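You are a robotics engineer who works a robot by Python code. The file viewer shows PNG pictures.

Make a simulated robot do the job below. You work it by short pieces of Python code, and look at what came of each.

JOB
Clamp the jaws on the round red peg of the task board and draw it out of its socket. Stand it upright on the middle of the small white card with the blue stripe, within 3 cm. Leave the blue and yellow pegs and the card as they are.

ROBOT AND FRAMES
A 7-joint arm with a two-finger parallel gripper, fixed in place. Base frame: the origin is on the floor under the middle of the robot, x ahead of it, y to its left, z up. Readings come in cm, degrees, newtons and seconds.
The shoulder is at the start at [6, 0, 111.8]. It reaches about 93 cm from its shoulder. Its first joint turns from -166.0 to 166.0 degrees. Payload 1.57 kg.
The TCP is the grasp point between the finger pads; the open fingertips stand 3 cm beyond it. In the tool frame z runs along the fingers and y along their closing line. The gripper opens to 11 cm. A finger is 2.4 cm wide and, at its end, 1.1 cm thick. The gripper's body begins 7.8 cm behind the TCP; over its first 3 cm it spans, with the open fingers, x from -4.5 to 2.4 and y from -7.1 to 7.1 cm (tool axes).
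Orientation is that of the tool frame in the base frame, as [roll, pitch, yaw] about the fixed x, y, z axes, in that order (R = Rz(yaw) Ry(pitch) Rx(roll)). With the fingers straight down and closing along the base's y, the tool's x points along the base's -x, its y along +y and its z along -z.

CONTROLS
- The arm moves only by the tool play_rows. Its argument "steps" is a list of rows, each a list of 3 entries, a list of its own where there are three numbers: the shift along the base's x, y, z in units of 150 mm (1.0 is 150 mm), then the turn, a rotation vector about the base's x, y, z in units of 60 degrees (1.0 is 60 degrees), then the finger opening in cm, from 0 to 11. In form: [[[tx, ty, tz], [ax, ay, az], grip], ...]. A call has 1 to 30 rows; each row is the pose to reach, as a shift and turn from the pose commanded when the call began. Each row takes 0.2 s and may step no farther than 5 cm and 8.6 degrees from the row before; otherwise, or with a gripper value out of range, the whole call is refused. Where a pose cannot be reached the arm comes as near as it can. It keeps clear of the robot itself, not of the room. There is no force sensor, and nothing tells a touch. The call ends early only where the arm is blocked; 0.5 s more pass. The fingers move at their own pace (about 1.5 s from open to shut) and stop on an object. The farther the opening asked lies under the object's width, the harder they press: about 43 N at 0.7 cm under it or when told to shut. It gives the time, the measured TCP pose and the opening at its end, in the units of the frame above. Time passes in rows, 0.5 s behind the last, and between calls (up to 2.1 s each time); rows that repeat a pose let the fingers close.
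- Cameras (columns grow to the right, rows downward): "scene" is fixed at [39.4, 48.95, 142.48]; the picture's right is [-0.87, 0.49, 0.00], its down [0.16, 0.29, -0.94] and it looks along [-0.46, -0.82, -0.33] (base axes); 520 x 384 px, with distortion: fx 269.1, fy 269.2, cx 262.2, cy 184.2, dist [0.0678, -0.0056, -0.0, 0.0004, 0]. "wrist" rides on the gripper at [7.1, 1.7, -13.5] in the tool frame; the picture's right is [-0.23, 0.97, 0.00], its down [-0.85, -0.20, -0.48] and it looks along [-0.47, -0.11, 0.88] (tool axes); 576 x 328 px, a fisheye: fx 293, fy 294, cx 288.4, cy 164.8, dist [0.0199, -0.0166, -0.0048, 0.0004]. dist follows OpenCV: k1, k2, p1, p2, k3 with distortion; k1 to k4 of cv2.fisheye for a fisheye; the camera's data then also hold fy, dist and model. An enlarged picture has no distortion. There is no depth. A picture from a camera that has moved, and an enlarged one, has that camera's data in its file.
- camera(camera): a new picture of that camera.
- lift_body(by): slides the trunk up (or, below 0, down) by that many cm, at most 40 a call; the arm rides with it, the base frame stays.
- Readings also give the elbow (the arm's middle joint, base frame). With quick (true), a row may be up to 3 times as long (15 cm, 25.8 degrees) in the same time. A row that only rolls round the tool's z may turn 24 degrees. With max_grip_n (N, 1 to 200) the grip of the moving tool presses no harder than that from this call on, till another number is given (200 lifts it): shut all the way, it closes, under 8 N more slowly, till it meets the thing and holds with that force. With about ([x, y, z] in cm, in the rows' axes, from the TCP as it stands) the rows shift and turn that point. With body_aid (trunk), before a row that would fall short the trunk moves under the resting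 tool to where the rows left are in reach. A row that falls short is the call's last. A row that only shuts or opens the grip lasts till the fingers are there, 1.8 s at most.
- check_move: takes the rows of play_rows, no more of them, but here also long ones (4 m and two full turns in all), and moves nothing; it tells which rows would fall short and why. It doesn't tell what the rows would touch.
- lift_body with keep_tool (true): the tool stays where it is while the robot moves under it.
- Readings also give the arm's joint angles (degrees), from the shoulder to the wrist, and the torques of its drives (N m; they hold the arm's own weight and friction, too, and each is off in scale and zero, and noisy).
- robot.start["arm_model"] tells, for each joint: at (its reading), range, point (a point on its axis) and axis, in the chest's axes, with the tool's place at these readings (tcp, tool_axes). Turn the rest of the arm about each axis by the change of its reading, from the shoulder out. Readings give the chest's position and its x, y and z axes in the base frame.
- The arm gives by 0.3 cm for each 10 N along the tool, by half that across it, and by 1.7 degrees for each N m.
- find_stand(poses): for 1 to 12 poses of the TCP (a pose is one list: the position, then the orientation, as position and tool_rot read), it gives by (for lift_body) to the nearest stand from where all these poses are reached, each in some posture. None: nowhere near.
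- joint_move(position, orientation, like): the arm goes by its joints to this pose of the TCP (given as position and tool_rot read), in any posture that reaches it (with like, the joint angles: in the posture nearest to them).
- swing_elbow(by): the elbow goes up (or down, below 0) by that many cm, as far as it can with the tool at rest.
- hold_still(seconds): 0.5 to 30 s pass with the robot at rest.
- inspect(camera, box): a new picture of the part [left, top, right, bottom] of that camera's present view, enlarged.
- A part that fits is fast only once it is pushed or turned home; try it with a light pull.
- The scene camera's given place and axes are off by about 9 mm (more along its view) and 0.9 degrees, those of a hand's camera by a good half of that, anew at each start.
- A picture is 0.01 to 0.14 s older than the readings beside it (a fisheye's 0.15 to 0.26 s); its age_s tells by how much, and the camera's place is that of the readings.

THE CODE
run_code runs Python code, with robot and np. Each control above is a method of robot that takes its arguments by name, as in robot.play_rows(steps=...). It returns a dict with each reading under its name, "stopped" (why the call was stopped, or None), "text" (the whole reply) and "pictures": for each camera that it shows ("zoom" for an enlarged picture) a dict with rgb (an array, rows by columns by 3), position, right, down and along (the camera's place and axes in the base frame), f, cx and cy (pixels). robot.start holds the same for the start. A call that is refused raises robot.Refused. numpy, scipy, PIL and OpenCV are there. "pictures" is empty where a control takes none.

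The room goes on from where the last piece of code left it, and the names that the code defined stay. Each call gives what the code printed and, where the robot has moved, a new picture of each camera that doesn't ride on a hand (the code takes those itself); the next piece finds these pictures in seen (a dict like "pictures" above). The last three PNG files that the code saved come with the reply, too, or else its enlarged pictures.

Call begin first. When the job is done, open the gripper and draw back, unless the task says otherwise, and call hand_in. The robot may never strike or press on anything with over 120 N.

Request:
begin()

```text
The code runs in /workdir/runs/start0.
clock: 0.0
position: [18.96, -36.95, 113.08]
tool_rot: [180.0, 0.0, -180.0]
finger_gap: 10.99
joint angles: [70.7, -15.9, 26.6, 91.5, -0.2, 77.9, -70.5]
joint torques: [-0.88, -11.42, -12.65, -9.58, 0.17, 0.01, -0.19]
elbow: [6.58, -2.34, 141.56]
trunk travel left (down, up): [-52.5, 6.5]
chest position: [0.11, 0.07, 111.82]
chest axes: [[1.0, 0.0, 0.0], [0.0, 1.0, 0.0], [0.0, 0.0, 1.0]]
at 0 s; pictures: scene
```

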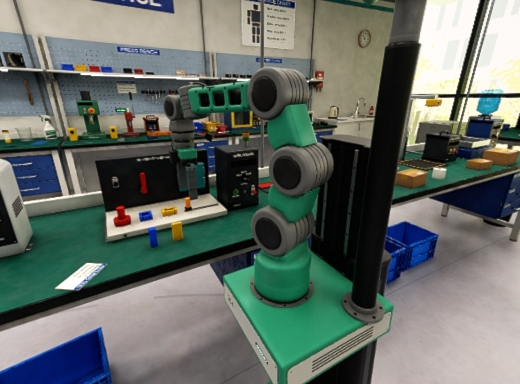

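```python
from PIL import Image
import json
print({k:v for k,v in robot.start.items() if k!='pictures'})
r=robot.camera(camera='wrist')
w0=r['pictures']['wrist']
print({k:v for k,v in w0.items() if k!='rgb'})
Image.fromarray(w0['rgb']).resize((1152,656),Image.LANCZOS).save('w0.png')
r=robot.inspect(camera='scene',box=[90,140,250,260])
z0=r['pictures']['zoom']
print({k:v for k,v in z0.items() if k!='rgb'}, z0['rgb'].shape)
Image.fromarray(z0['rgb']).save('z0.png')
r=robot.inspect(camera='scene',box=[30,200,190,320])
z1=r['pictures']['zoom']
Image.fromarray(z1['rgb']).save('z1.png')
```

```text
{'stopped': None, 'text': 'clock: 0.0\nposition: [18.96, -36.95, 113.08]\ntool_rot: [180.0, 0.0, -180.0]\nfinger_gap: 10.99\njoint angles: [70.7, -15.9, 26.6, 91.5, -0.2, 77.9, -70.5]\njoint torques: [-0.88, -11.42, -12.65, -9.58, 0.17, 0.01, -0.19]\nelbow: [6.58, -2.34, 141.56]\ntrunk travel left (down, up): [-52.5, 6.5]\nchest position: [0.11, 0.07, 111.82]\nchest axes: [[1.0, 0.0, 0.0], [0.0, 1.0, 0.0], [0.0, 0.0, 1.0]]', 'clock': 0.0, 'position': [18.96, -36.95, 113.08], 'tool_rot': [180.0, 0.0, -180.0], 'finger_gap': 10.99, 'joint angles': [70.7, -15.9, 26.6, 91.5, -0.2, 77.9, -70.5], 'joint torques': [-0.88, -11.42, -12.65, -9.58, 0.17, 0.01, -0.19], 'elbow': [6.58, -2.34, 141.56], 'trunk travel left (down, up)': [-52.5, 6.5], 'chest position': [0.11, 0.07, 111.82], 'chest axes': [[1.0, 0.0, 0.0], [0.0, 1.0, 0.0], [0.0, 0.0, 1.0]], 'arm_model': {'at': [70.73, -15.89, 26.56, 91.48, -0.23, 77.86, -70.5], 'range': [[-164.0, 164.0], [-84.0, 118.0], [-26.0, 95.0], [2.0, 147.0], [-84.0, 84.0], [-115.0, 115.0], [-172.0, 172.0]], 'point': [[6.0, 0.0, -16.4], [6.0, 0.0, 0.01], [4.59, 4.05, 15.05], [6.75, -2.13, 29.73], [16.46, -29.9, 27.19], [18.98, -37.02, 25.57], [18.98, -37.01, 18.57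]], 'axis': [[0.0, 0.0, -1.0], [0.944, 0.33, 0.0], [0.944, 0.33, 0.0], [0.944, 0.33, 0.0], [-0.0695, 0.1987, -0.9776], [0.9427, 0.3337, 0.0008], [0.0007, 0.0005, -1.0]], 'slides': [False, False, False, False, False, False, False], 'tcp': [19.0, -37.01, 1.27], 'tool_axes': [[-1.0, 0.0, -0.0007], [0.0, 1.0, 0.0005], [0.0007, 0.0005, -1.0]]}}
{'position': array([ 11.83, -35.43, 126.67]), 'right': array([0.2271, 0.9738, 0.0014]), 'down': array([ 0.8544, -0.2   ,  0.4797]), 'along': array([ 0.4674, -0.1078, -0.8774]), 'f': 293.0, 'cx': 288.4, 'cy': 164.8, 'fy': 294.0, 'dist': array([ 0.0199, -0.0166, -0.0048,  0.0004]), 'model': 'fisheye', 'age_s': 0.208}
{'position': array([ 39.4 ,  48.95, 142.48]), 'right': array([-0.8715,  0.4903,  0.    ]), 'down': array([ 0.1605,  0.2853, -0.9449]), 'along': array([-0.4633, -0.8235, -0.3274]), 'f': 868.0, 'cx': 550.6, 'cy': 142.1, 'age_s': 0.076} (385, 520, 3)
at 0 s; pictures: w0.png, z0.png, z1.png
```

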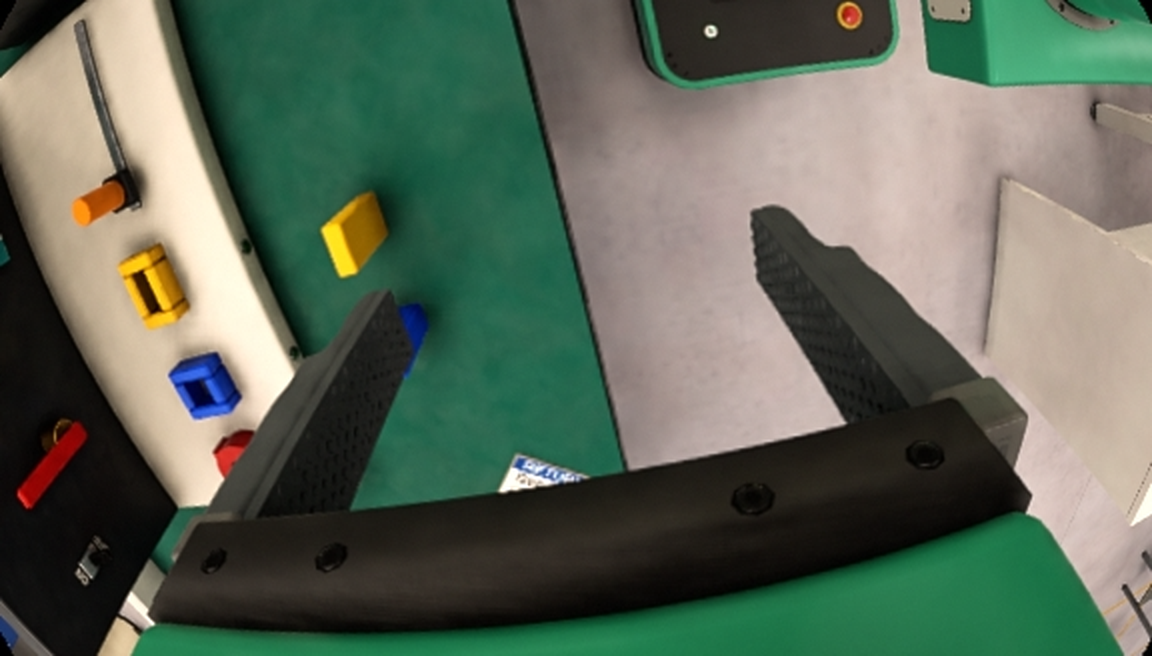

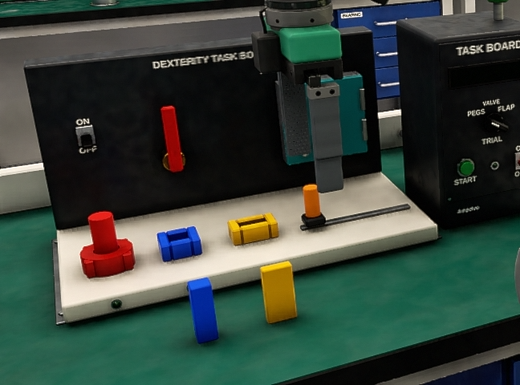

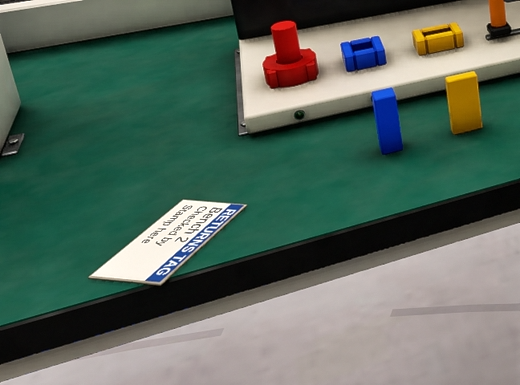

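```python
import cv2
from scipy.spatial.transform import Rotation as Rot
def ray(p,u,v):
    f=p['f']; fy=p.get('fy',f)
    if 'dist' in p and p.get('dist') is not None:
        K=np.array([[f,0,p['cx']],[0,fy,p['cy']],[0,0,1.]])
        pt=np.array([[[u,v]]],float)
        if p.get('model')=='fisheye':
            x,y=cv2.fisheye.undistortPoints(pt,K,np.array(p['dist'],float))[0,0]
        else:
            x,y=cv2.undistortPoints(pt,K,np.array(p['dist'],float))[0,0]
    else:
        x=(u-p['cx'])/f; y=(v-p['cy'])/fy
    d=x*np.array(p['right'])+y*np.array(p['down'])+np.array(p['along'])
    return np.array(p['position'],float), d/np.linalg.norm(d)
def proj(p,X):
    X=np.atleast_2d(np.array(X,float))-np.array(p['position'])
    C=np.stack([X@np.array(p['right']),X@np.array(p['down']),X@np.array(p['along'])],1)
    f=p['f']; fy=p.get('fy',f)
    K=np.array([[f,0,p['cx']],[0,fy,p['cy']],[0,0,1.]])
    if p.get('model')=='fisheye':
        return cv2.fisheye.projectPoints(C[None],np.zeros(3),np.zeros(3),K,np.array(p['dist'],float))[0][0]
    d=np.array(p['dist'],float) if p.get('dist') is not None else np.zeros(5)
    return cv2.projectPoints(C,np.zeros(3),np.zeros(3),K,d)[0][:,0]
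def tri(rays):
    A=np.zeros((3,3));b=np.zeros(3)
    for o,d in rays:
        M=np.eye(3)-np.outer(d,d);A+=M;b+=M@o
    X=np.linalg.solve(A,b)
    return X,[round(float(np.linalg.norm(np.cross(X-o,d))),2) for o,d in rays]
def onz(r,z):
    o,d=r; return o+d*(z-o[2])/d[2]
np.set_printoptions(precision=2,suppress=True)
print('orange top',tri([ray(z0,310,187),ray(w0,84/2,212/2)]))
print('yellow top',tri([ray(z0,276,265),ray(w0,338/2,252/2)]))
print('yellow sock',tri([ray(z0,252,220),ray(w0,146/2,288/2)]))
print('blue sock',tri([ray(z0,178,234),ray(w0,197/2,388/2)]))
print('screw',tri([ray(z0,116,304),ray(w0,296/2,353/2)]))
print('card corner',tri([ray(z1,246,205),ray(w0,517/2,454/2)]))
```

```text
orange top (array([ 11.41, -73.76,  93.45]), [0.28, 0.28])
yellow top (array([ 21.17, -54.02,  91.78]), [0.15, 0.15])
yellow sock (array([ 19.9 , -75.06,  89.3 ]), [0.44, 0.44])
blue sock (array([ 30.18, -75.24,  89.26]), [0.41, 0.41])
screw (array([ 36.77, -71.7 ,  80.06]), [3.79, 3.79])
card corner (array([ 46.31, -49.28,  84.29]), [0.1, 0.1])
at 0 s; pictures: none, as the robot has not moved
```

```python
def Rof(rpy): return Rot.from_euler('xyz',rpy,degrees=True)
def rpy(R): return R.as_euler('xyz',degrees=True)
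def toolR(az,tilt):
    a=np.radians(az);t=np.radians(tilt)
    r=np.array([np.cos(a),np.sin(a),0]);up=np.array([0,0,1.])
    z=np.sin(t)*r-np.cos(t)*up
    x=-np.cos(t)*r-np.sin(t)*up
    return Rot.from_matrix(np.stack([x,np.cross(z,x),z],1))
S={'p':np.array(robot.start['position'],float),'R':Rof(robot.start['tool_rot']),'g':11.0,'last':robot.start}
def rows_to(p,R,g,step=3.0,ang=6.0,minn=1):
    dp=np.array(p,float)-S['p']; rv=(R*S['R'].inv()).as_rotvec(degrees=True)
    n=int(max(minn,np.ceil(np.linalg.norm(dp)/step),np.ceil(np.linalg.norm(rv)/ang)))
    return [[list(map(float,dp*i/n/15)),list(map(float,rv*i/n/60)),float(g)] for i in range(1,n+1)]
def show(r):
    print('t',r.get('clock'),'pos',r['position'],'rot',r['tool_rot'],'gap',r['finger_gap'],'stopped',r['stopped'])
    print('  q',r['joint angles'],'tau',r['joint torques'],'chest z',r['chest position'][2])
def go(p=None,R=None,g=None,step=3.0,ang=6.0,minn=1,**kw):
    p=S['p'].copy() if p is None else np.array(p,float); R=S['R'] if R is None else R; g=S['g'] if g is None else g
    rows=rows_to(p,R,g,step,ang,minn)
    assert len(rows)<=30,len(rows)
    r=robot.play_rows(steps=rows,**kw)
    S['last']=r; S['g']=g
    if r['stopped'] is None:
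        S['p']=p;S['R']=R
    else:
        print(r['text']); S['p']=np.array(r['position'],float);S['R']=Rof(r['tool_rot'])
    show(r); return r
def chk(p,R):
    print(robot.check_move(steps=rows_to(p,R,S['g'],4.5,8))['text'])
def wpic(name,scale=2):
    p=robot.camera(camera='wrist')['pictures']['wrist']
    Image.fromarray(p['rgb']).resize((576*scale,328*scale),Image.LANCZOS).save(name+'.png'); return p
def zoom(cam,box,name):
    p=robot.inspect(camera=cam,box=[int(b) for b in box])['pictures']['zoom']
    Image.fromarray(p['rgb']).save(name+'.png'); return p
chk([33,-55,112],toolR(-66,20))
for t in (40,45,50,60,70):
    print(t,robot.find_stand(poses=[[40,-75,94]+list(map(float,rpy(toolR(-66,t)))),[40,-75,104]+list(map(float,rpy(toolR(-66,t)))),[52,-42,91]+list(map(float,rpy(toolR(-42,t))))])['text'])
zr=zoom('scene',[100,195,150,235],'zr')
```

```text
every row is in reach
40 by: None
45 by: None
50 by: 0.0
60 by: 0.0
70 by: 0.0
at 0 s; pictures: scene, zr.png
```

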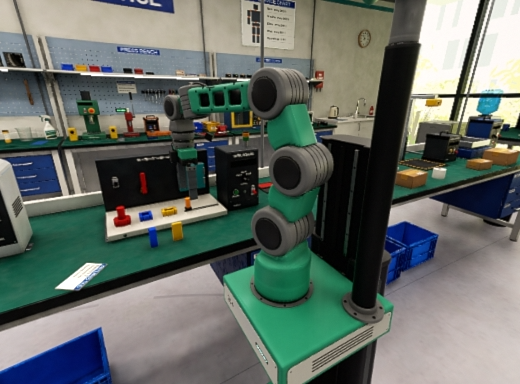

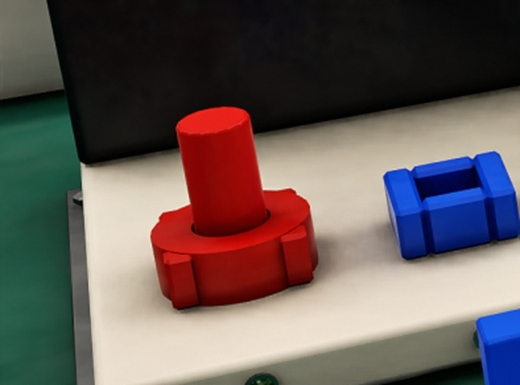

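```python
go([33,-55,112],toolR(-66,15))
w1=wpic('w1')
```

```text
t 2.9 pos [33.02, -55.11, 111.83] rot [-179.9, 14.9, 113.8] gap 10.99 stopped None
  q [63.2, 19.9, 18.7, 58.6, 2.3, 67.9, 0.8] tau [-1.43, -21.13, -15.64, -9.34, 0.15, -0.36, -0.23] chest z 111.82
at 3 s; pictures: scene, w1.png
```

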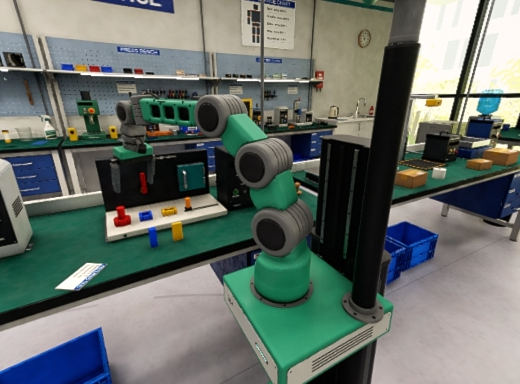

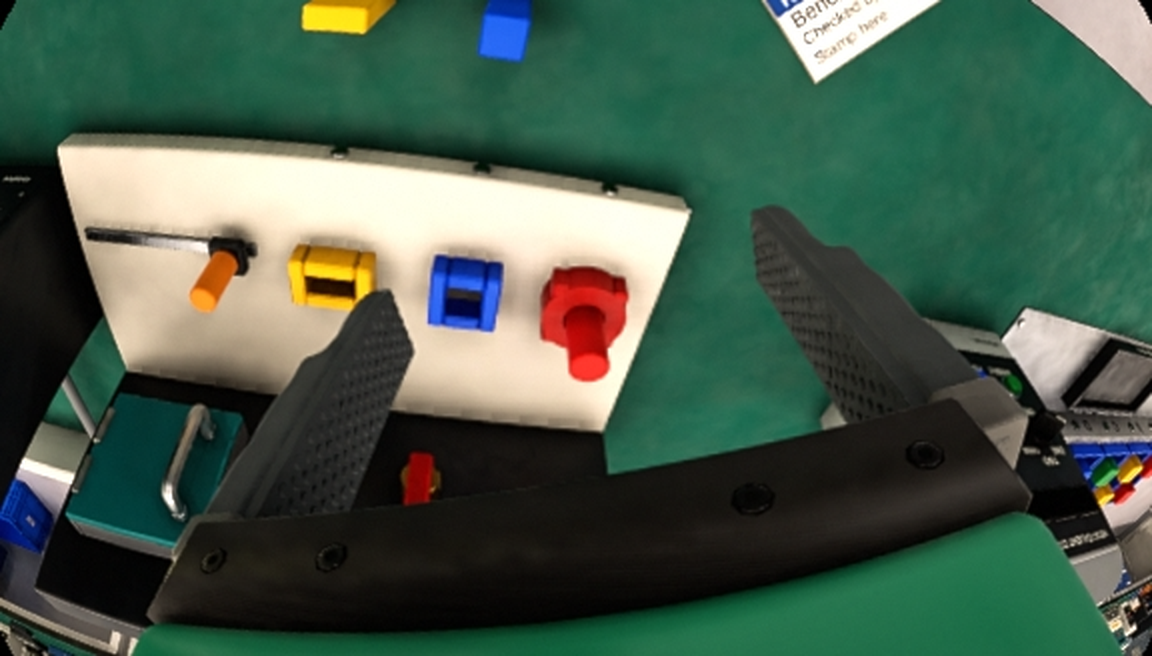

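```python
w1z=zoom('wrist',[245,120,345,200],'w1z')
print('peg top',tri([ray(zr,213,121),ray(w1,590/2,363/2)]))
go([50,-42,108],toolR(-50,0))
w2=wpic('w2')
```

```text
peg top (array([ 39.26, -74.61,  94.4 ]), [0.45, 0.45])
t 5.1 pos [50.06, -42.16, 108.04] rot [-179.8, 0.1, 129.9] gap 10.99 stopped None
  q [43.1, 36.8, 12.9, 45.0, 3.3, 85.3, 3.7] tau [-0.99, -24.89, -16.47, -9.65, 0.15, 0.0, -0.25] chest z 111.82
at 5 s; pictures: scene, w1z.png, w2.png
```

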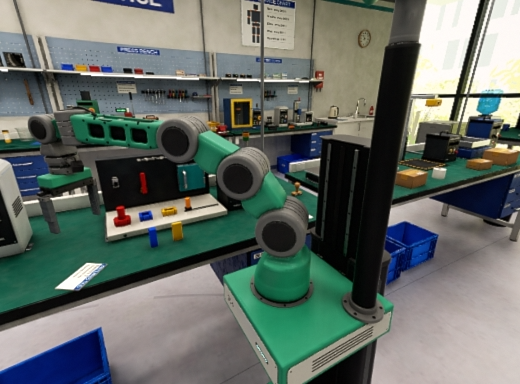

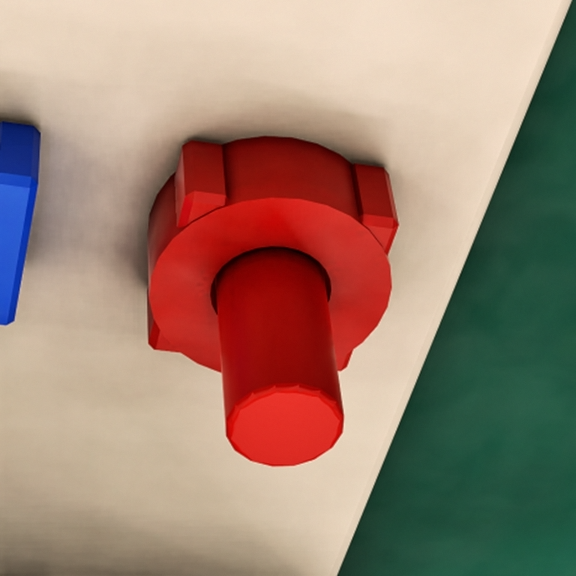

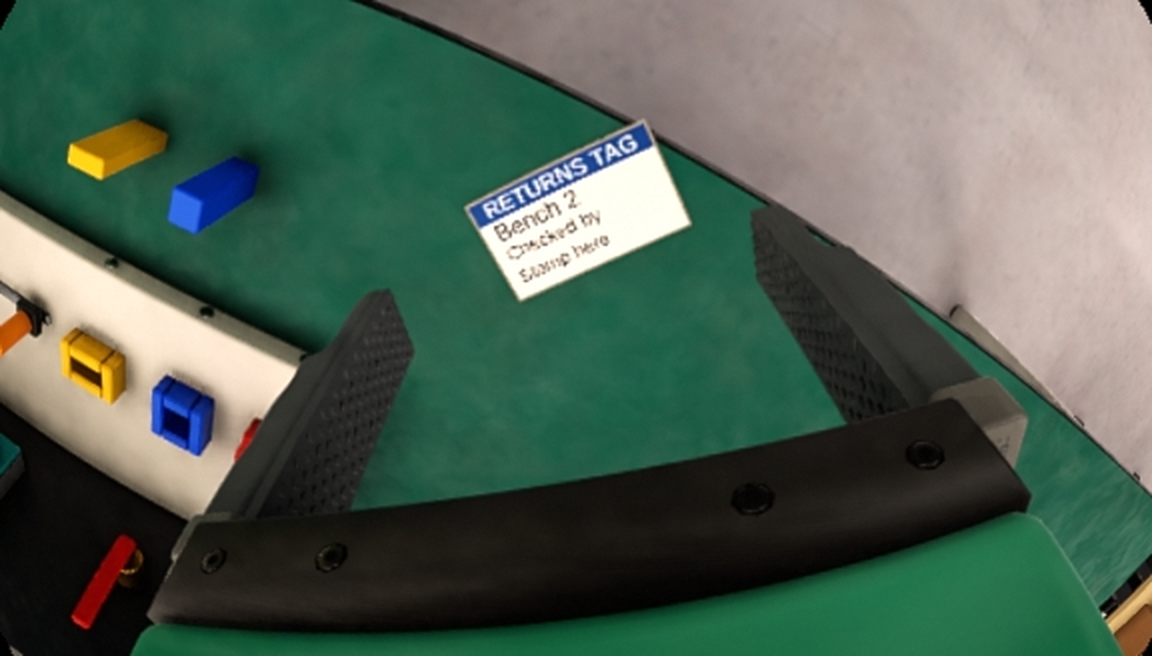

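```python
w2z=zoom('wrist',[220,45,360,165],'w2z')
go([40,-50,104],toolR(-15,5))
w3=wpic('w3')
uv=proj(w3,[53,-47,84])[0];print(uv)
w3z=zoom('wrist',[uv[0]-80,max(0,uv[1]-80),uv[0]+80,uv[1]+80],'w3z')
```

```text
t 6.8 pos [40.14, -49.96, 103.77] rot [180.0, 4.8, 165.0] gap 10.99 stopped None
  q [58.7, 30.0, 20.3, 52.2, -12.3, 73.7, -31.8] tau [-1.39, -23.68, -16.33, -9.34, 0.04, -0.14, -0.24] chest z 111.82
[351.8  143.36]
at 7 s; pictures: scene, w2z.png, w3.png, w3z.png
```

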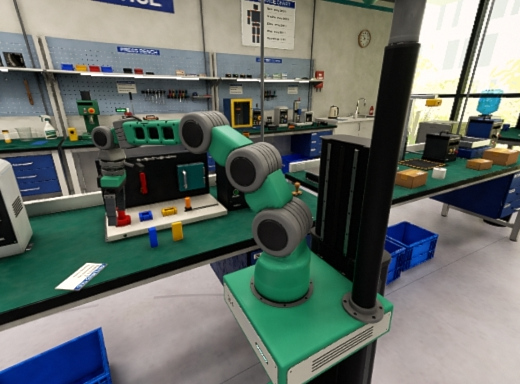

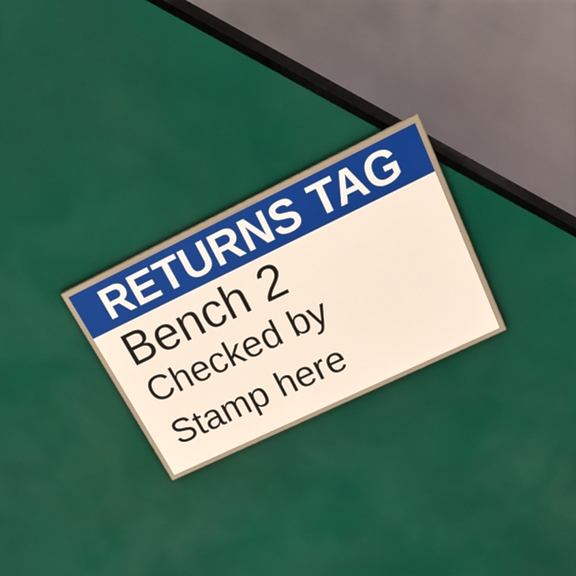

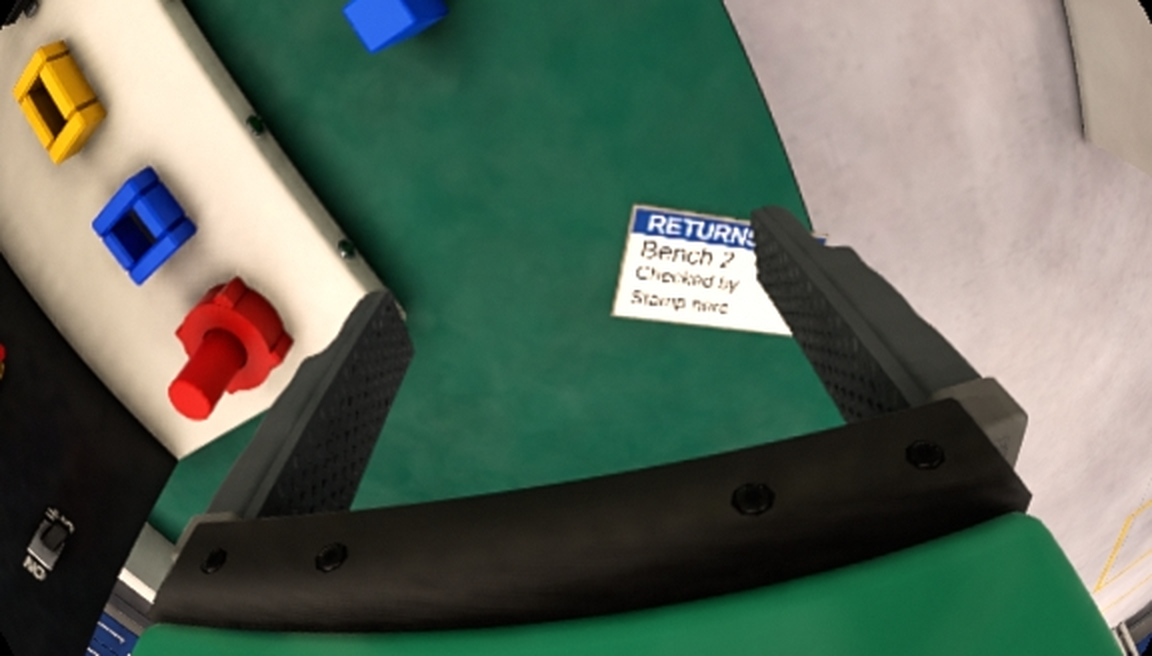

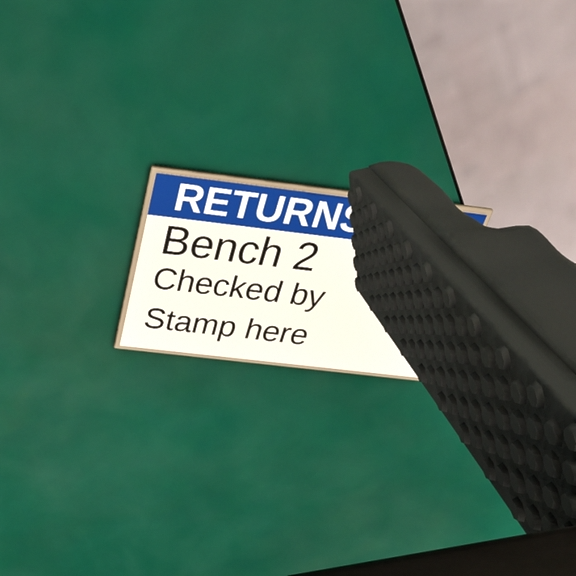

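```python
def zat(w,X,half,name):
    uv=proj(w,X)[0]
    return zoom('wrist',[max(0,uv[0]-half),max(0,uv[1]-half),min(576,uv[0]+half),min(328,uv[1]+half)],name)
w3p=zat(w3,[39.3,-74.6,91.5],50,'w3p')
go([50,-52,103],toolR(-90,5))
w4=wpic('w4')
w4z=zat(w4,[53,-47,84],80,'w4z')
w4p=zat(w4,[39.3,-74.6,91.5],50,'w4p')
Image.fromarray(np.hstack([np.array(Image.fromarray(p['rgb']).resize((576,576))) for p in (w3p,w4p)])).save('pp.png')
print(w3p['rgb'].shape,w4p['rgb'].shape,w4z['rgb'].shape)
```

```text
t 11.8 pos [50.09, -52.0, 103.02] rot [-180.0, 5.1, 90.1] gap 10.99 stopped None
  q [51.3, 80.4, -11.2, 10.2, -25.5, 97.3, 63.7] tau [-0.27, -26.38, -15.45, -8.22, 0.53, -0.04, -0.36] chest z 112.39
(576, 576, 3) (576, 576, 3) (576, 576, 3)
at 12 s; pictures: scene, w4z.png, w4p.png, pp.png
```

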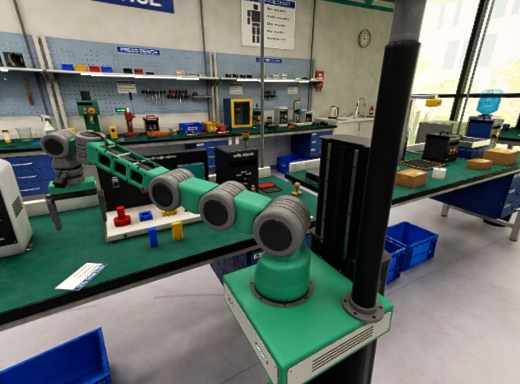

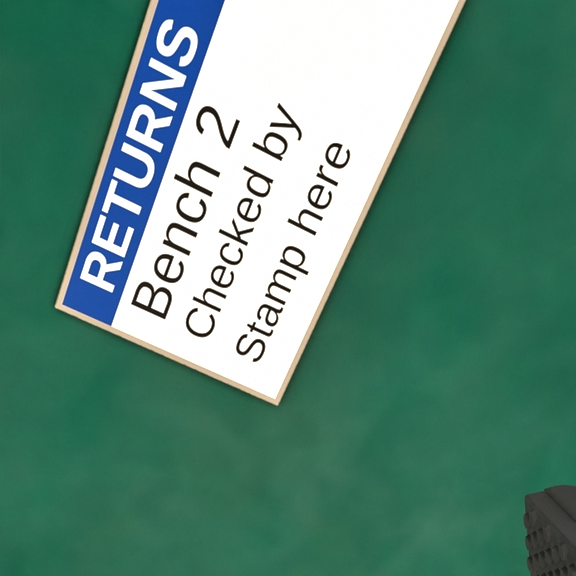

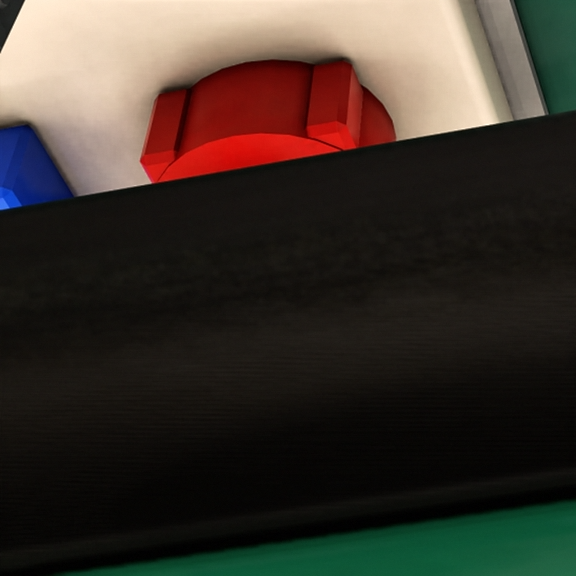

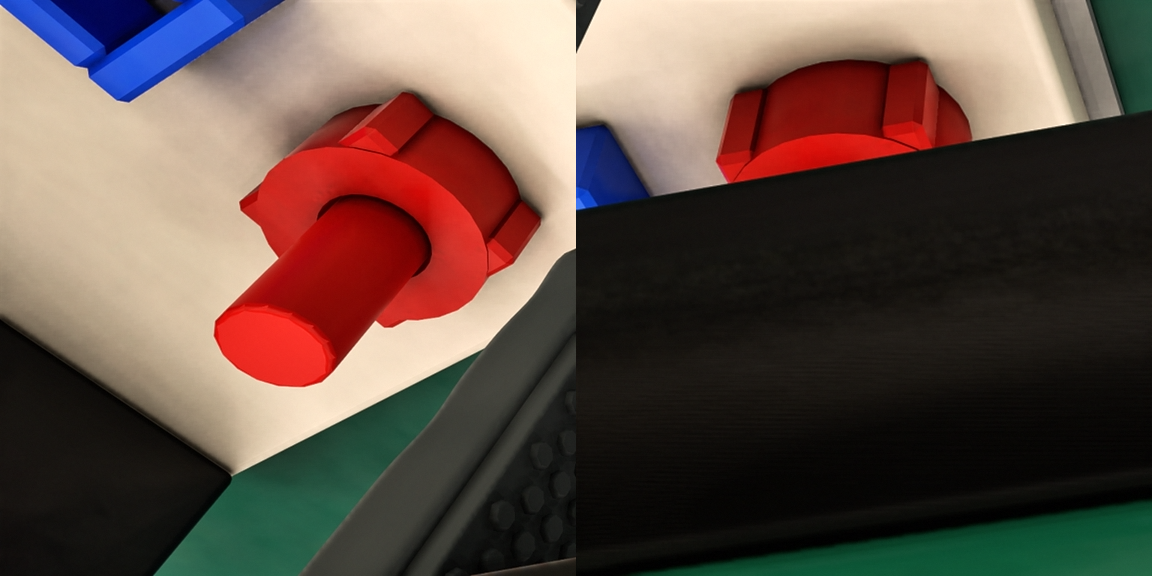

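```python
go([42,-54,110],toolR(-66,15))
go([38,-64,107],toolR(-68,45))
w5=wpic('w5')
w5p=zat(w5,[39.3,-74.6,91.5],55,'w5p')
```

```text
t 13.2 pos [42.06, -53.97, 110.0] rot [-179.8, 15.2, 114.0] gap 10.99 stopped None
  q [62.6, 66.0, -1.1, 9.9, -83.4, 91.1, 86.7] tau [-1.57, -27.65, -16.48, -8.31, 0.4, 0.07, -0.24] chest z 112.34
t 13.8 pos [41.75, -54.8, 109.85] rot [179.9, 17.5, 113.9] gap 10.99 stopped None
  q [63.4, 66.9, 2.2, 3.5, -84.9, 90.8, 87.5] tau [-1.54, -26.32, -16.12, -7.94, 0.6, 0.06, -0.27] chest z 112.34
at 14 s; pictures: scene, w5.png, w5p.png
```

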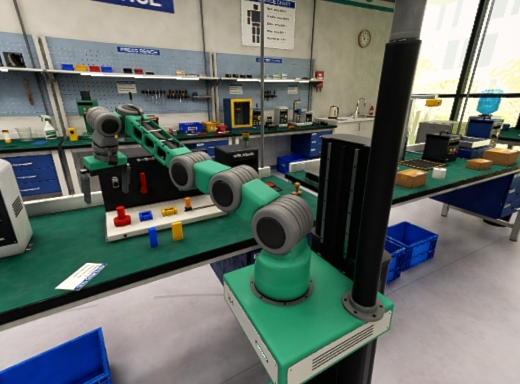

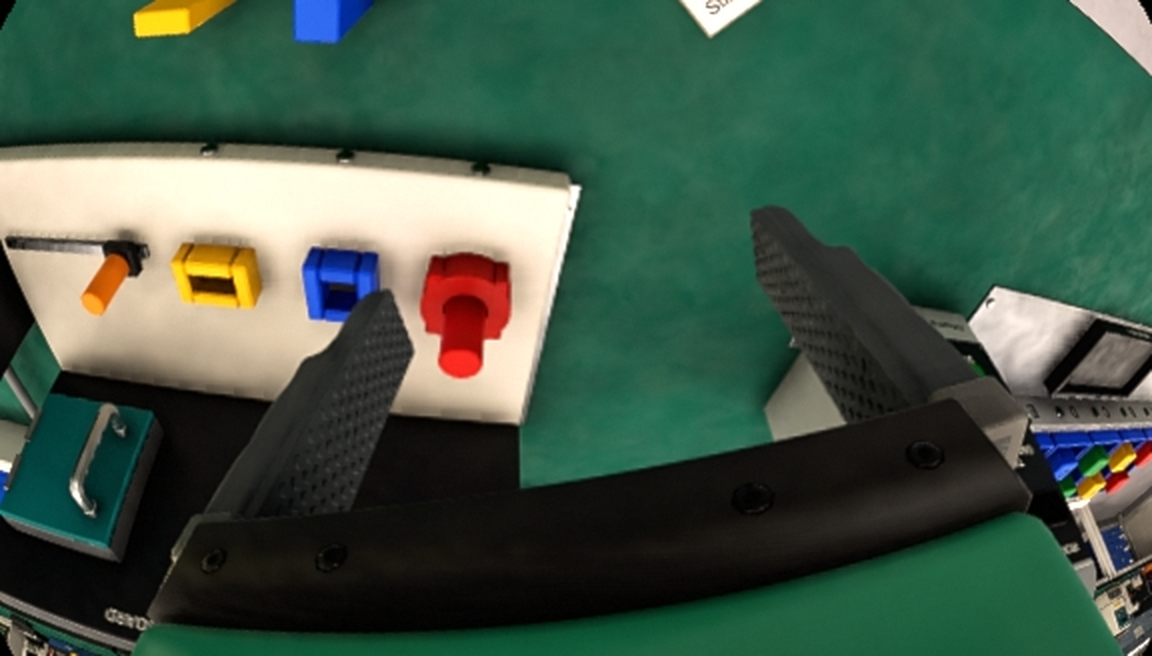

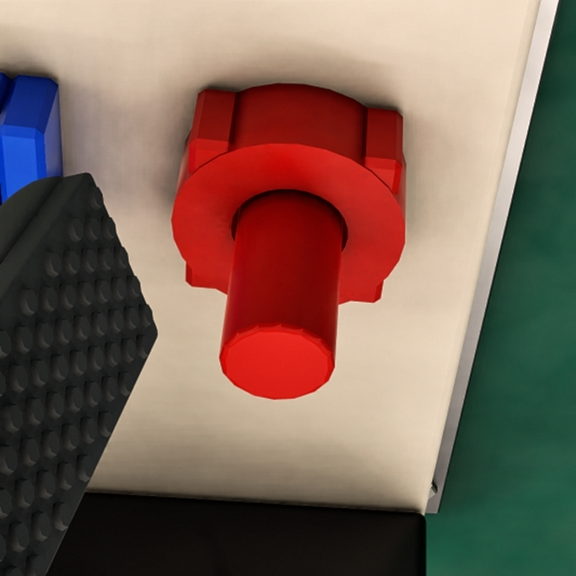

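```python
print(S['last']['text'])
AM=robot.start['arm_model']
def fk(q,chest=np.array([0,0,111.82])):
    R=Rot.identity();t=np.zeros(3);pts=[]
    for i in range(7):
        p=np.array(AM['point'][i]);a=np.array(AM['axis'][i]);a=a/np.linalg.norm(a)
        pts.append(R.apply(p)+t+chest)
        Ri=Rot.from_rotvec(a*np.radians(q[i]-AM['at'][i]))
        t=R.apply(p-Ri.apply(p))+t; R=R*Ri
    return R.apply(AM['tcp'])+t+chest, R*Rot.from_matrix(np.array(AM['tool_axes']).T), np.array(pts)
r=S['last'];p,R,pts=fk(r['joint angles'],np.array([0,0,r['chest position'][2]]));print(p,rpy(R))
from scipy.optimize import least_squares
rng=np.array(AM['range'])
def ik(p,R,q0,cz=112.3):
    q0=np.array(q0,float)
    def f(q):
        pp,RR,_=fk(q,np.array([0,0,cz]))
        return np.r_[(pp-p),(RR*R.inv()).as_rotvec(degrees=True)*.5,(q-q0)*0.002]
    s=least_squares(f,np.clip(q0,rng[:,0]+1,rng[:,1]-1),bounds=(rng[:,0],rng[:,1]))
    return s.x,np.linalg.norm(s.fun[:6])
q1=[63.2,19.9,18.7,58.6,2.3,67.9,0.8]
for t in (45,50,55):
  for P,az in (([38,-64,107],-66),([39.3,-74.6,93],-66),([39.3,-74.6,101],-66),([52,-44,90],-44)):
    q,e=ik(np.array(P),toolR(az,t),q1);print(t,P,q,round(e,2))
```

```text
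clock: 13.8
position: [41.75, -54.8, 109.85]
tool_rot: [179.9, 17.5, 113.9]
finger_gap: 10.99
joint angles: [63.4, 66.9, 2.2, 3.5, -84.9, 90.8, 87.5]
joint torques: [-1.54, -26.32, -16.12, -7.94, 0.6, 0.06, -0.27]
elbow: [19.44, -27.21, 120.36]
out of reach, approached as far as the arm can: row 1 (row 1: joint 4, 5 at its end (1 is at the shoulder); short by 0.9 cm and 3.0 degrees)
joints allow a turn about the tool's z of: [80.0, -250.0]
trunk travel left (down, up): [-53.0, 6.0]
chest position: [0.03, -0.02, 112.34]
chest axes: [[1.0, 0.0, 0.0], [0.0, 1.0, -0.0003], [0.0, 0.0003, 1.0]]
[ 41.7  -54.89 109.92] [179.99  17.34 113.88]
45 [38, -64, 107] [62.21 17.6  30.18 64.83  2.9  22.43  1.59] 0.0
45 [39.3, -74.6, 93] [65.92 55.93 19.72 37.54  0.06 21.8   0.04] 0.0
45 [39.3, -74.6, 101] [65.92 50.24 17.52 38.21  0.07 29.03  0.03] 0.0
45 [52, -44, 90] [43.57 13.93 45.08 79.29  0.31 -3.31  0.33] 0.0
50 [38, -64, 107] [62.07 14.65 32.84 68.12  3.1  14.43  1.76] 0.0
50 [39.3, -74.6, 93] [65.91 52.02 24.1  40.82  0.07 13.05  0.05] 0.0
50 [39.3, -74.6, 101] [65.91 45.48 22.19 42.33  0.07 20.    0.04] 0.0
50 [52, -44, 90] [ 43.54  12.79  47.54  80.72   0.36 -11.05   0.37] 0.0
55 [38, -64, 107] [61.94 12.32 35.38 70.86  3.35  6.49  1.96] 0.0
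55 [39.3, -74.6, 93] [65.91 49.38 27.69 43.18  0.07  4.75  0.05] 0.0
55 [39.3, -74.6, 101] [65.91 42.06 26.01 45.46  0.07 11.46  0.04] 0.0
55 [52, -44, 90] [ 43.52  12.21  50.01  81.53   0.41 -18.75   0.42] 0.0
at 14 s; pictures: none, as the robot has not moved
```

```python
qa=np.array(S['last']['joint angles'])
P=np.array([36,-55,112.]);Rt=toolR(-62,25)
qb,e=ik(P,Rt,q1);print(qb,e)
for s in np.linspace(0,1,7):
    p,R,pts=fk(qa+(qb-qa)*s,np.array([0,0,112.3]));print(p,rpy(R))
def jm(P,R,like):
    r=robot.joint_move(position=list(map(float,P)),orientation=list(map(float,rpy(R))),like=list(map(float,like)))
    S['last']=r;S['p']=np.array(P,float);S['R']=R;print(r['text']);return r
jm(P,Rt,qb)
def go(p=None,R=None,g=None,step=3.0,ang=6.0,minn=1,**kw):
    p=S['p'].copy() if p is None else np.array(p,float); R=S['R'] if R is None else R; g=S['g'] if g is None else g
    rows=rows_to(p,R,g,step,ang,minn)
    assert len(rows)<=30,len(rows)
    r=robot.play_rows(steps=rows,**kw)
    S['last']=r; S['g']=g
    if r['stopped'] is None and 'out of reach' not in r['text']:
        S['p']=p;S['R']=R
    else:
        print(r['text']); S['p']=np.array(r['position'],float);S['R']=Rof(r['tool_rot'])
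        raise RuntimeError('move fell short')
    show(r); return r
```

```text
[61.18 12.2  23.31 66.61  0.57 52.87  0.29] 0.0004051498944449923
[ 41.7  -54.89 109.88] [179.99  17.34 113.88]
[ 44.01 -53.78 111.37] [174.19  14.08 114.52]
[ 45.53 -53.43 112.69] [169.53  13.72 114.72]
[ 45.81 -53.74 113.51] [167.04  15.61 114.48]
[ 44.46 -54.4  113.63] [167.58  18.89 114.34]
[ 41.21 -54.98 113.07] [171.8   22.48 115.21]
[ 36. -55. 112.] [-180.   25.  118.]
clock: 16.1
position: [36.03, -54.88, 111.88]
tool_rot: [179.7, 24.9, 117.9]
finger_gap: 10.99
joint angles: [61.3, 14.6, 17.6, 69.7, 0.1, 53.2, 0.7]
joint torques: [-1.28, -19.4, -16.09, -9.99, 0.17, -0.52, -0.29]
elbow: [13.71, -13.48, 138.11]
trunk travel left (down, up): [-53.0, 6.0]
chest position: [0.03, -0.01, 111.52]
chest axes: [[1.0, 0.0, 0.0], [0.0, 1.0, 0.0], [0.0, 0.0, 1.0]]
at 16 s; pictures: scene
```

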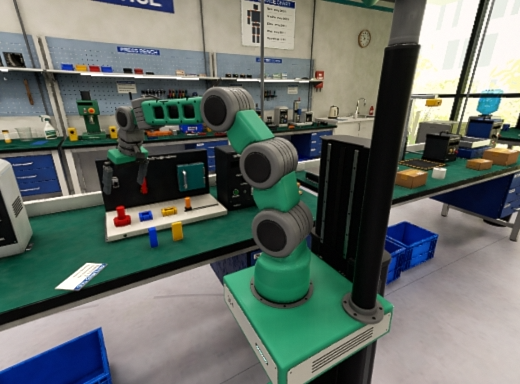

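```python
go([37.5,-68,101],toolR(-66,45))
w6=wpic('w6')
w6p=zat(w6,[39.3,-74.6,91.5],70,'w6p')
```

```text
t 18.0 pos [37.45, -68.19, 101.01] rot [179.9, 45.0, 114.2] gap 10.99 stopped None
  q [64.9, 30.9, 23.5, 61.6, 0.7, 19.1, 0.4] tau [-1.65, -24.67, -17.14, -9.81, 0.02, -0.95, -0.21] chest z 111.52
at 18 s; pictures: scene, w6.png, w6p.png
```

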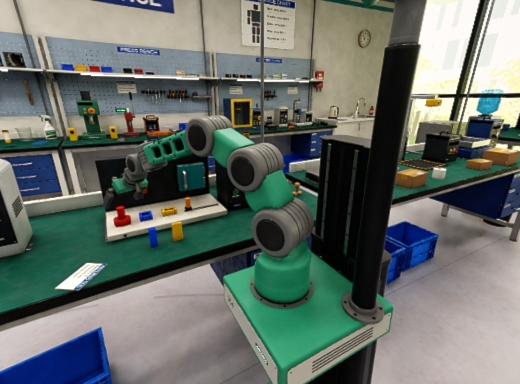

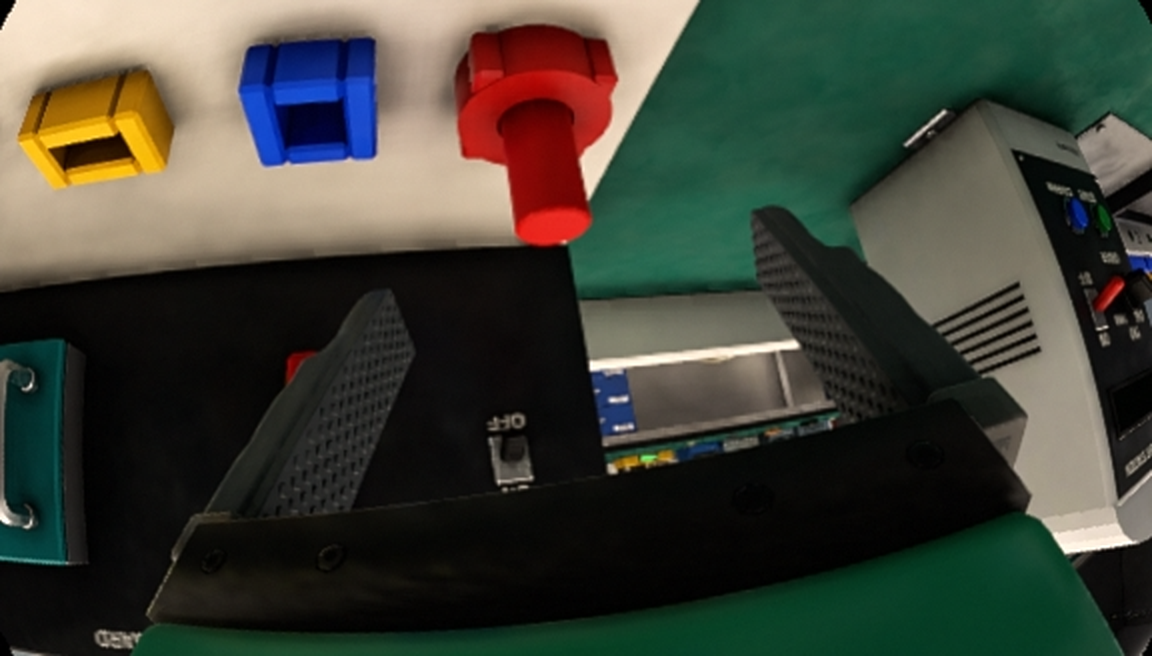

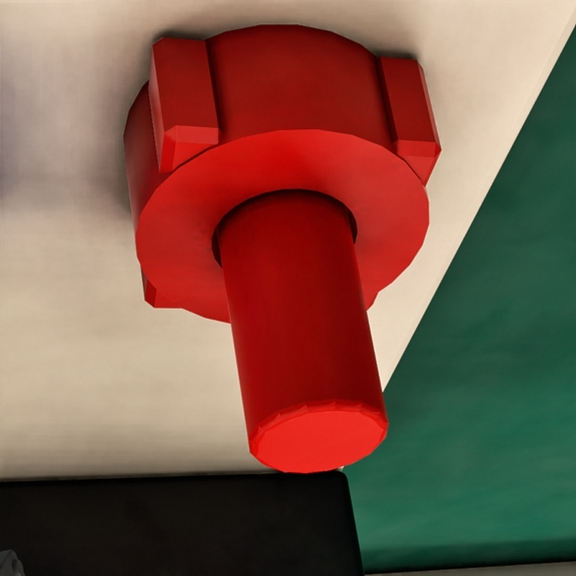

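```python
def camR(w): return np.stack([w['right'],w['down'],w['along']],1)
def cray(w,p,u,v,x):
    o,d=ray(p,u,v);C=camR(w)
    return o+C@x[:3], C@Rot.from_rotvec(x[3:6],degrees=True).apply(C.T@d)
h=lambda u,v:((u-.5)/2,(v-.5)/2)
obs={'top':[(w1,w1z,284.5,427),(w3,w3p,272,346),(w5,w5p,277,364),(w6,w6p,317,440)],
'sock':[(w1,w1z,270,287),(w3,w3p,373,237),(w5,w5p,289,224),(w6,w6p,283,226)],
'A':[(w2,w2z,61,294),(w3,w3z,151,165),(w4,w4z,55,307),(w0,w0,*h(517,454))],
'B':[(w2,w2z,173,480),(w3,w3z,114,348),(w4,w4z,278,405),(w1,w1,*h(816,83)),(w5,w5,*h(711,37))],
'C':[(w2,w2z,417,114),(w3,w3z,493,208)],
'bc':[(w3,w3p,232,474),(w5,w5p,426,514),(w6,w6p,343,471),(w1,w1,*h(605,432))],
'or':[(w0,w0,*h(84,212)),(w1,w1,*h(203,299)),(w5,w5,*h(93,304))],
'yel':[(w0,w0,*h(338,252)),(w2,w2,*h(86,163)),(w1,w1,*h(335,17)),(w5,w5,*h(160,23))],
'blu':[(w2,w2,*h(184,211)),(w1,w1,*h(502,44)),(w5,w5,*h(316,26))],
'lug':[(w1,w1z,221,192),(w3,w3p,383,139),(w5,w5p,229,141),(w6,w6p,218,128),(w4,w4p,174,151)],
}
names=list(obs)
def BA():
    names=list(obs)
    X0=np.concatenate([tri([ray(p,u,v) for w,p,u,v in obs[n]])[0] for n in names])
    def f(x):
        res=[x[:3]/0.4,x[3:6]/0.4]
        for i,n in enumerate(names):
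            X=x[6+3*i:9+3*i]
            for w,p,u,v in obs[n]:
                o,d=cray(w,p,u,v,x);e=X-o
                res.append(np.cross(e/np.linalg.norm(e),d)/(0.003 if p is not w else 0.006))
        return np.concatenate(res)
    s=least_squares(f,np.r_[np.zeros(6),X0],loss='soft_l1')
    print('cam',s.x[:6],'sd',np.sqrt(np.diag(np.linalg.inv(s.jac.T@s.jac)))[:6])
    out={}
    for i,n in enumerate(names):
        out[n]=s.x[6+3*i:9+3*i]
        print(n,out[n],'nominal',X0[3*i:3*i+3],tri([cray(w,p,u,v,s.x) for w,p,u,v in obs[n]])[1])
    return s.x[:6],out
cx,Pt=BA()
zc=(Pt['A'][2]+Pt['B'][2])/2
cc=[onz(cray(w2,w2z,u,v,cx),zc) for u,v in ((61,294),(173,480),(506,329),(417,114))]
print(np.array(cc),np.mean(cc,0))
for w,p,a,b in ((w1,w1z,(226,425),(344,425)),(w5,w5p,(220,361),(335,361)),(w6,w6p,(249,445),(388,430))):
    print('dia',np.linalg.norm(onz(cray(w,p,*a,cx),Pt['top'][2])-onz(cray(w,p,*b,cx),Pt['top'][2])))
print('sock dia',np.linalg.norm(onz(cray(w5,w5p,172,222,cx),Pt['sock'][2])-onz(cray(w5,w5p,406,228,cx),Pt['sock'][2])))
print('hole dia',np.linalg.norm(onz(cray(w5,w5p,232,226,cx),Pt['sock'][2])-onz(cray(w5,w5p,348,232,cx),Pt['sock'][2])))
```

```text
cam [-0.18 -0.17  0.24  0.32  0.7  -0.4 ] sd [0.18 0.28 0.17 0.29 0.25 0.29]
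top [ 39.11 -73.73  94.84] nominal [ 38.91 -74.01  95.08] [0.21, 0.19, 0.1, 0.08]
sock [ 39.21 -74.18  89.04] nominal [ 38.93 -74.21  89.57] [0.2, 0.21, 0.17, 0.1]
A [ 45.31 -48.29  84.42] nominal [ 45.22 -48.52  85.32] [0.06, 0.09, 0.15, 0.11]
B [ 51.65 -52.82  84.46] nominal [ 51.48 -53.04  85.3 ] [0.17, 0.23, 0.09, 0.48, 0.34]
C [ 52.84 -37.86  84.41] nominal [ 52.82 -38.25  85.02] [0.16, 0.16]
bc [ 45.47 -90.71  86.91] nominal [ 44.99 -91.26  87.17] [0.34, 0.2, 0.15, 0.43]
or [ 11.34 -71.89  94.32] nominal [ 11.12 -71.6   95.01] [0.06, 0.18, 0.2]
yel [ 20.81 -52.95  92.35] nominal [ 20.79 -52.88  92.95] [0.21, 0.08, 0.19, 0.14]
blu [ 29.87 -53.12  92.5 ] nominal [ 29.8 -53.1  93. ] [0.25, 0.29, 0.04]
lug [ 37.06 -70.65  89.72] nominal [ 36.8  -70.54  90.35] [0.11, 0.17, 0.28, 0.07, 0.1]
[[ 45.27 -48.4   84.44]
 [ 51.51 -52.94  84.44]
 [ 59.16 -42.55  84.44]
 [ 52.92 -38.    84.44]] [ 52.21 -45.47  84.44]
dia 2.9329315381439804
dia 2.9618082750129586
dia 3.013739057200062
sock dia 6.733076979308529
hole dia 3.3452228843761573
at 18 s; pictures: none, as the robot has not moved
```

```python
def cproj(w,p,X,x=None):
    x=cx if x is None else x
    C=camR(w);X=np.atleast_2d(X)
    o=np.array(p['position'])
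    Y=Rot.from_rotvec(x[3:6],degrees=True).inv().apply((X-o-C@x[:3])@C)@C.T+o
    return proj(p,Y)
def circ(c,r,z,n=48):
    a=np.linspace(0,2*np.pi,n);return np.stack([c[0]+r*np.cos(a),c[1]+r*np.sin(a),np.full(n,z)],1)
def overlay(w,p,curves):
    im=p['rgb'].copy()
    for c in curves:
        cv2.polylines(im,[np.round(cproj(w,p,c)*8).astype(np.int32)],False,(0,255,255),1,cv2.LINE_AA,3)
    return im
c=Pt['top']
cur=[circ(c,1.5,94.85),circ(c,3.35,89.9),circ(c,1.65,89.9),circ(c,3.35,86.9)]
ims=[cv2.resize(overlay(w,p,cur),(576,576)) for w,p in ((w1,w1z),(w3,w3p),(w5,w5p),(w6,w6p))]
Image.fromarray(np.vstack([np.hstack(ims[:2]),np.hstack(ims[2:])])).save('ov.png')
r=S['last'];Rn=Rof(r['tool_rot']);pn=np.array(r['position'])
for y in (-5.5,5.5):
  for x in (-1.2,1.2):
    X=pn+Rn.apply([x,y,3]);print(x,y,proj(w6,X)*2,cproj(w6,w6,X)*2)
for uv in ((752,212),(757,275),(389,291),(414,352)):
    for xx in (np.zeros(6),cx):
        o,d=cray(w6,w6,*h(*uv),xx);o=Rn.inv().apply(o-pn);d=Rn.inv().apply(d);print(uv,onz((o,d),3),end=' ')
    print()
```

```text
-1.2 -5.5 [[424.57 344.74]] [[420.62 352.21]]
1.2 -5.5 [[399.82 281.24]] [[396.07 287.78]]
-1.2 5.5 [[752.03 277.09]] [[752.83 286.39]]
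1.2 5.5 [[743.8  205.89]] [[745.6  214.59]]
(752, 212) [0.97 5.72 3.  ] (752, 212) [1.26 5.69 3.  ] 
(757, 275) [-1.14  5.65  3.  ] (757, 275) [-0.82  5.65  3.  ] 
(389, 291) [ 0.98 -6.    3.  ] (389, 291) [ 1.17 -5.79  3.  ] 
(414, 352) [-1.37 -5.98  3.  ] (414, 352) [-1.13 -5.74  3.  ]
at 18 s; pictures: ov.png
```

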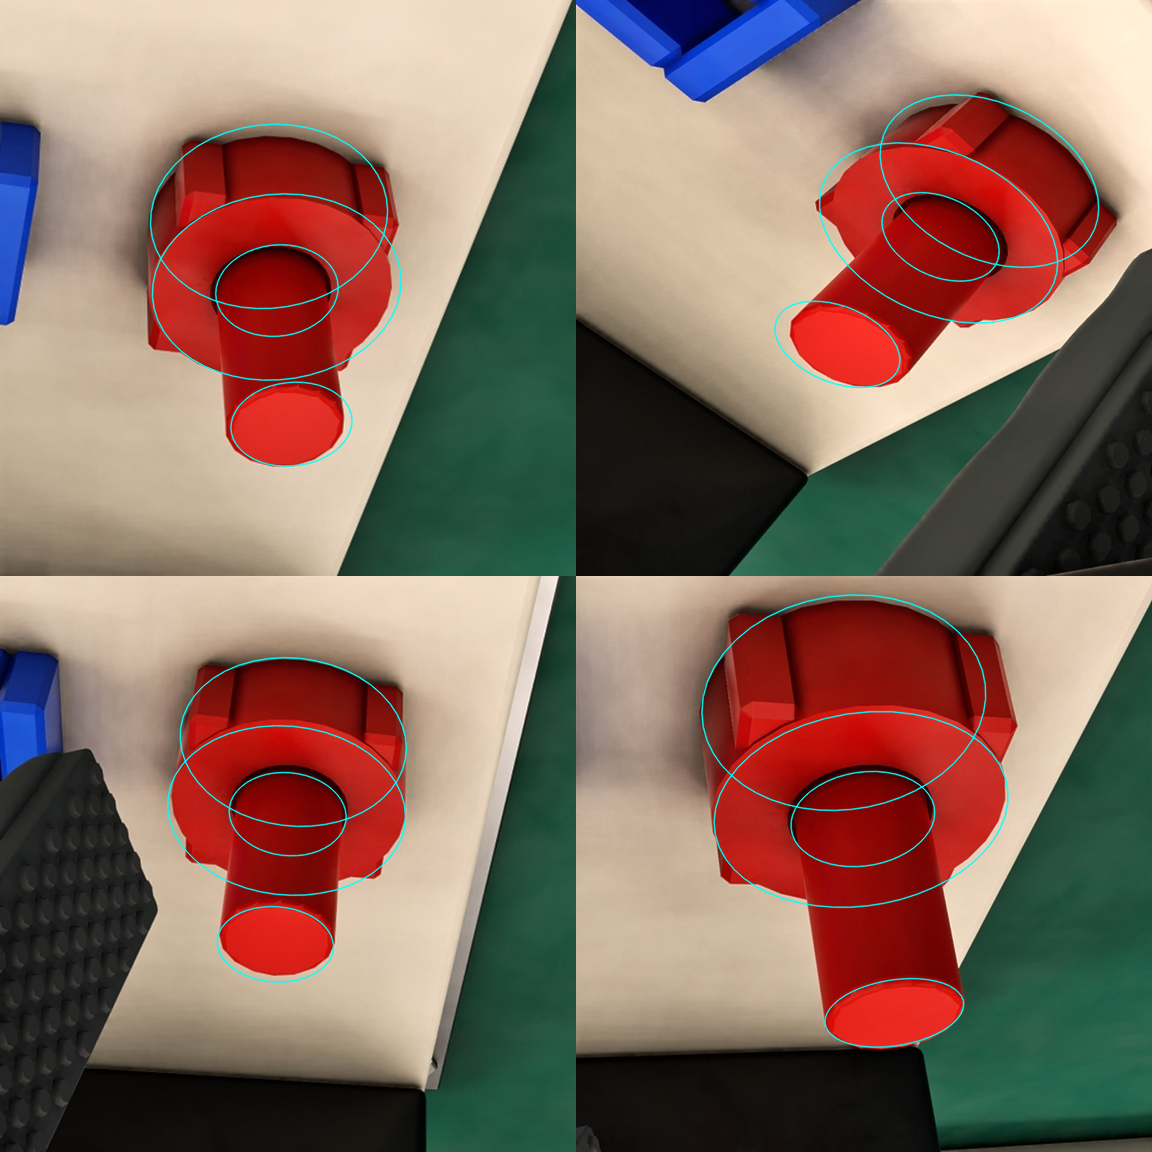

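```python
az=-66;Rg=toolR(az,50);rad=np.array([np.cos(np.radians(az)),np.sin(np.radians(az)),0]);left=np.array([-rad[1],rad[0],0])
peg=np.array([39.1,-73.75,0])
G=peg-0.55*rad+[0,0,93.4]
go(G+[0,0,5]-1.5*rad,Rg,7.0,step=1.5)
robot.hold_still(seconds=0.5)
w7=wpic('w7')
w7p=zat(w7,[39.1,-73.75,91.5],80,'w7p')
Image.fromarray(overlay(w7,w7p,cur)).save('w7p.png')
zs=zoom('scene',[95,165,185,245],'zs')
```

```text
t 19.3 pos [38.26, -71.96, 98.45] rot [179.6, 49.9, 113.9] gap 7.01 stopped None
  q [65.9, 39.6, 22.7, 54.6, -0.3, 13.1, 0.1] tau [-1.46, -25.89, -17.21, -9.72, 0.24, -1.13, -0.19] chest z 111.52
at 20 s; pictures: scene, w7.png, w7p.png, zs.png
```

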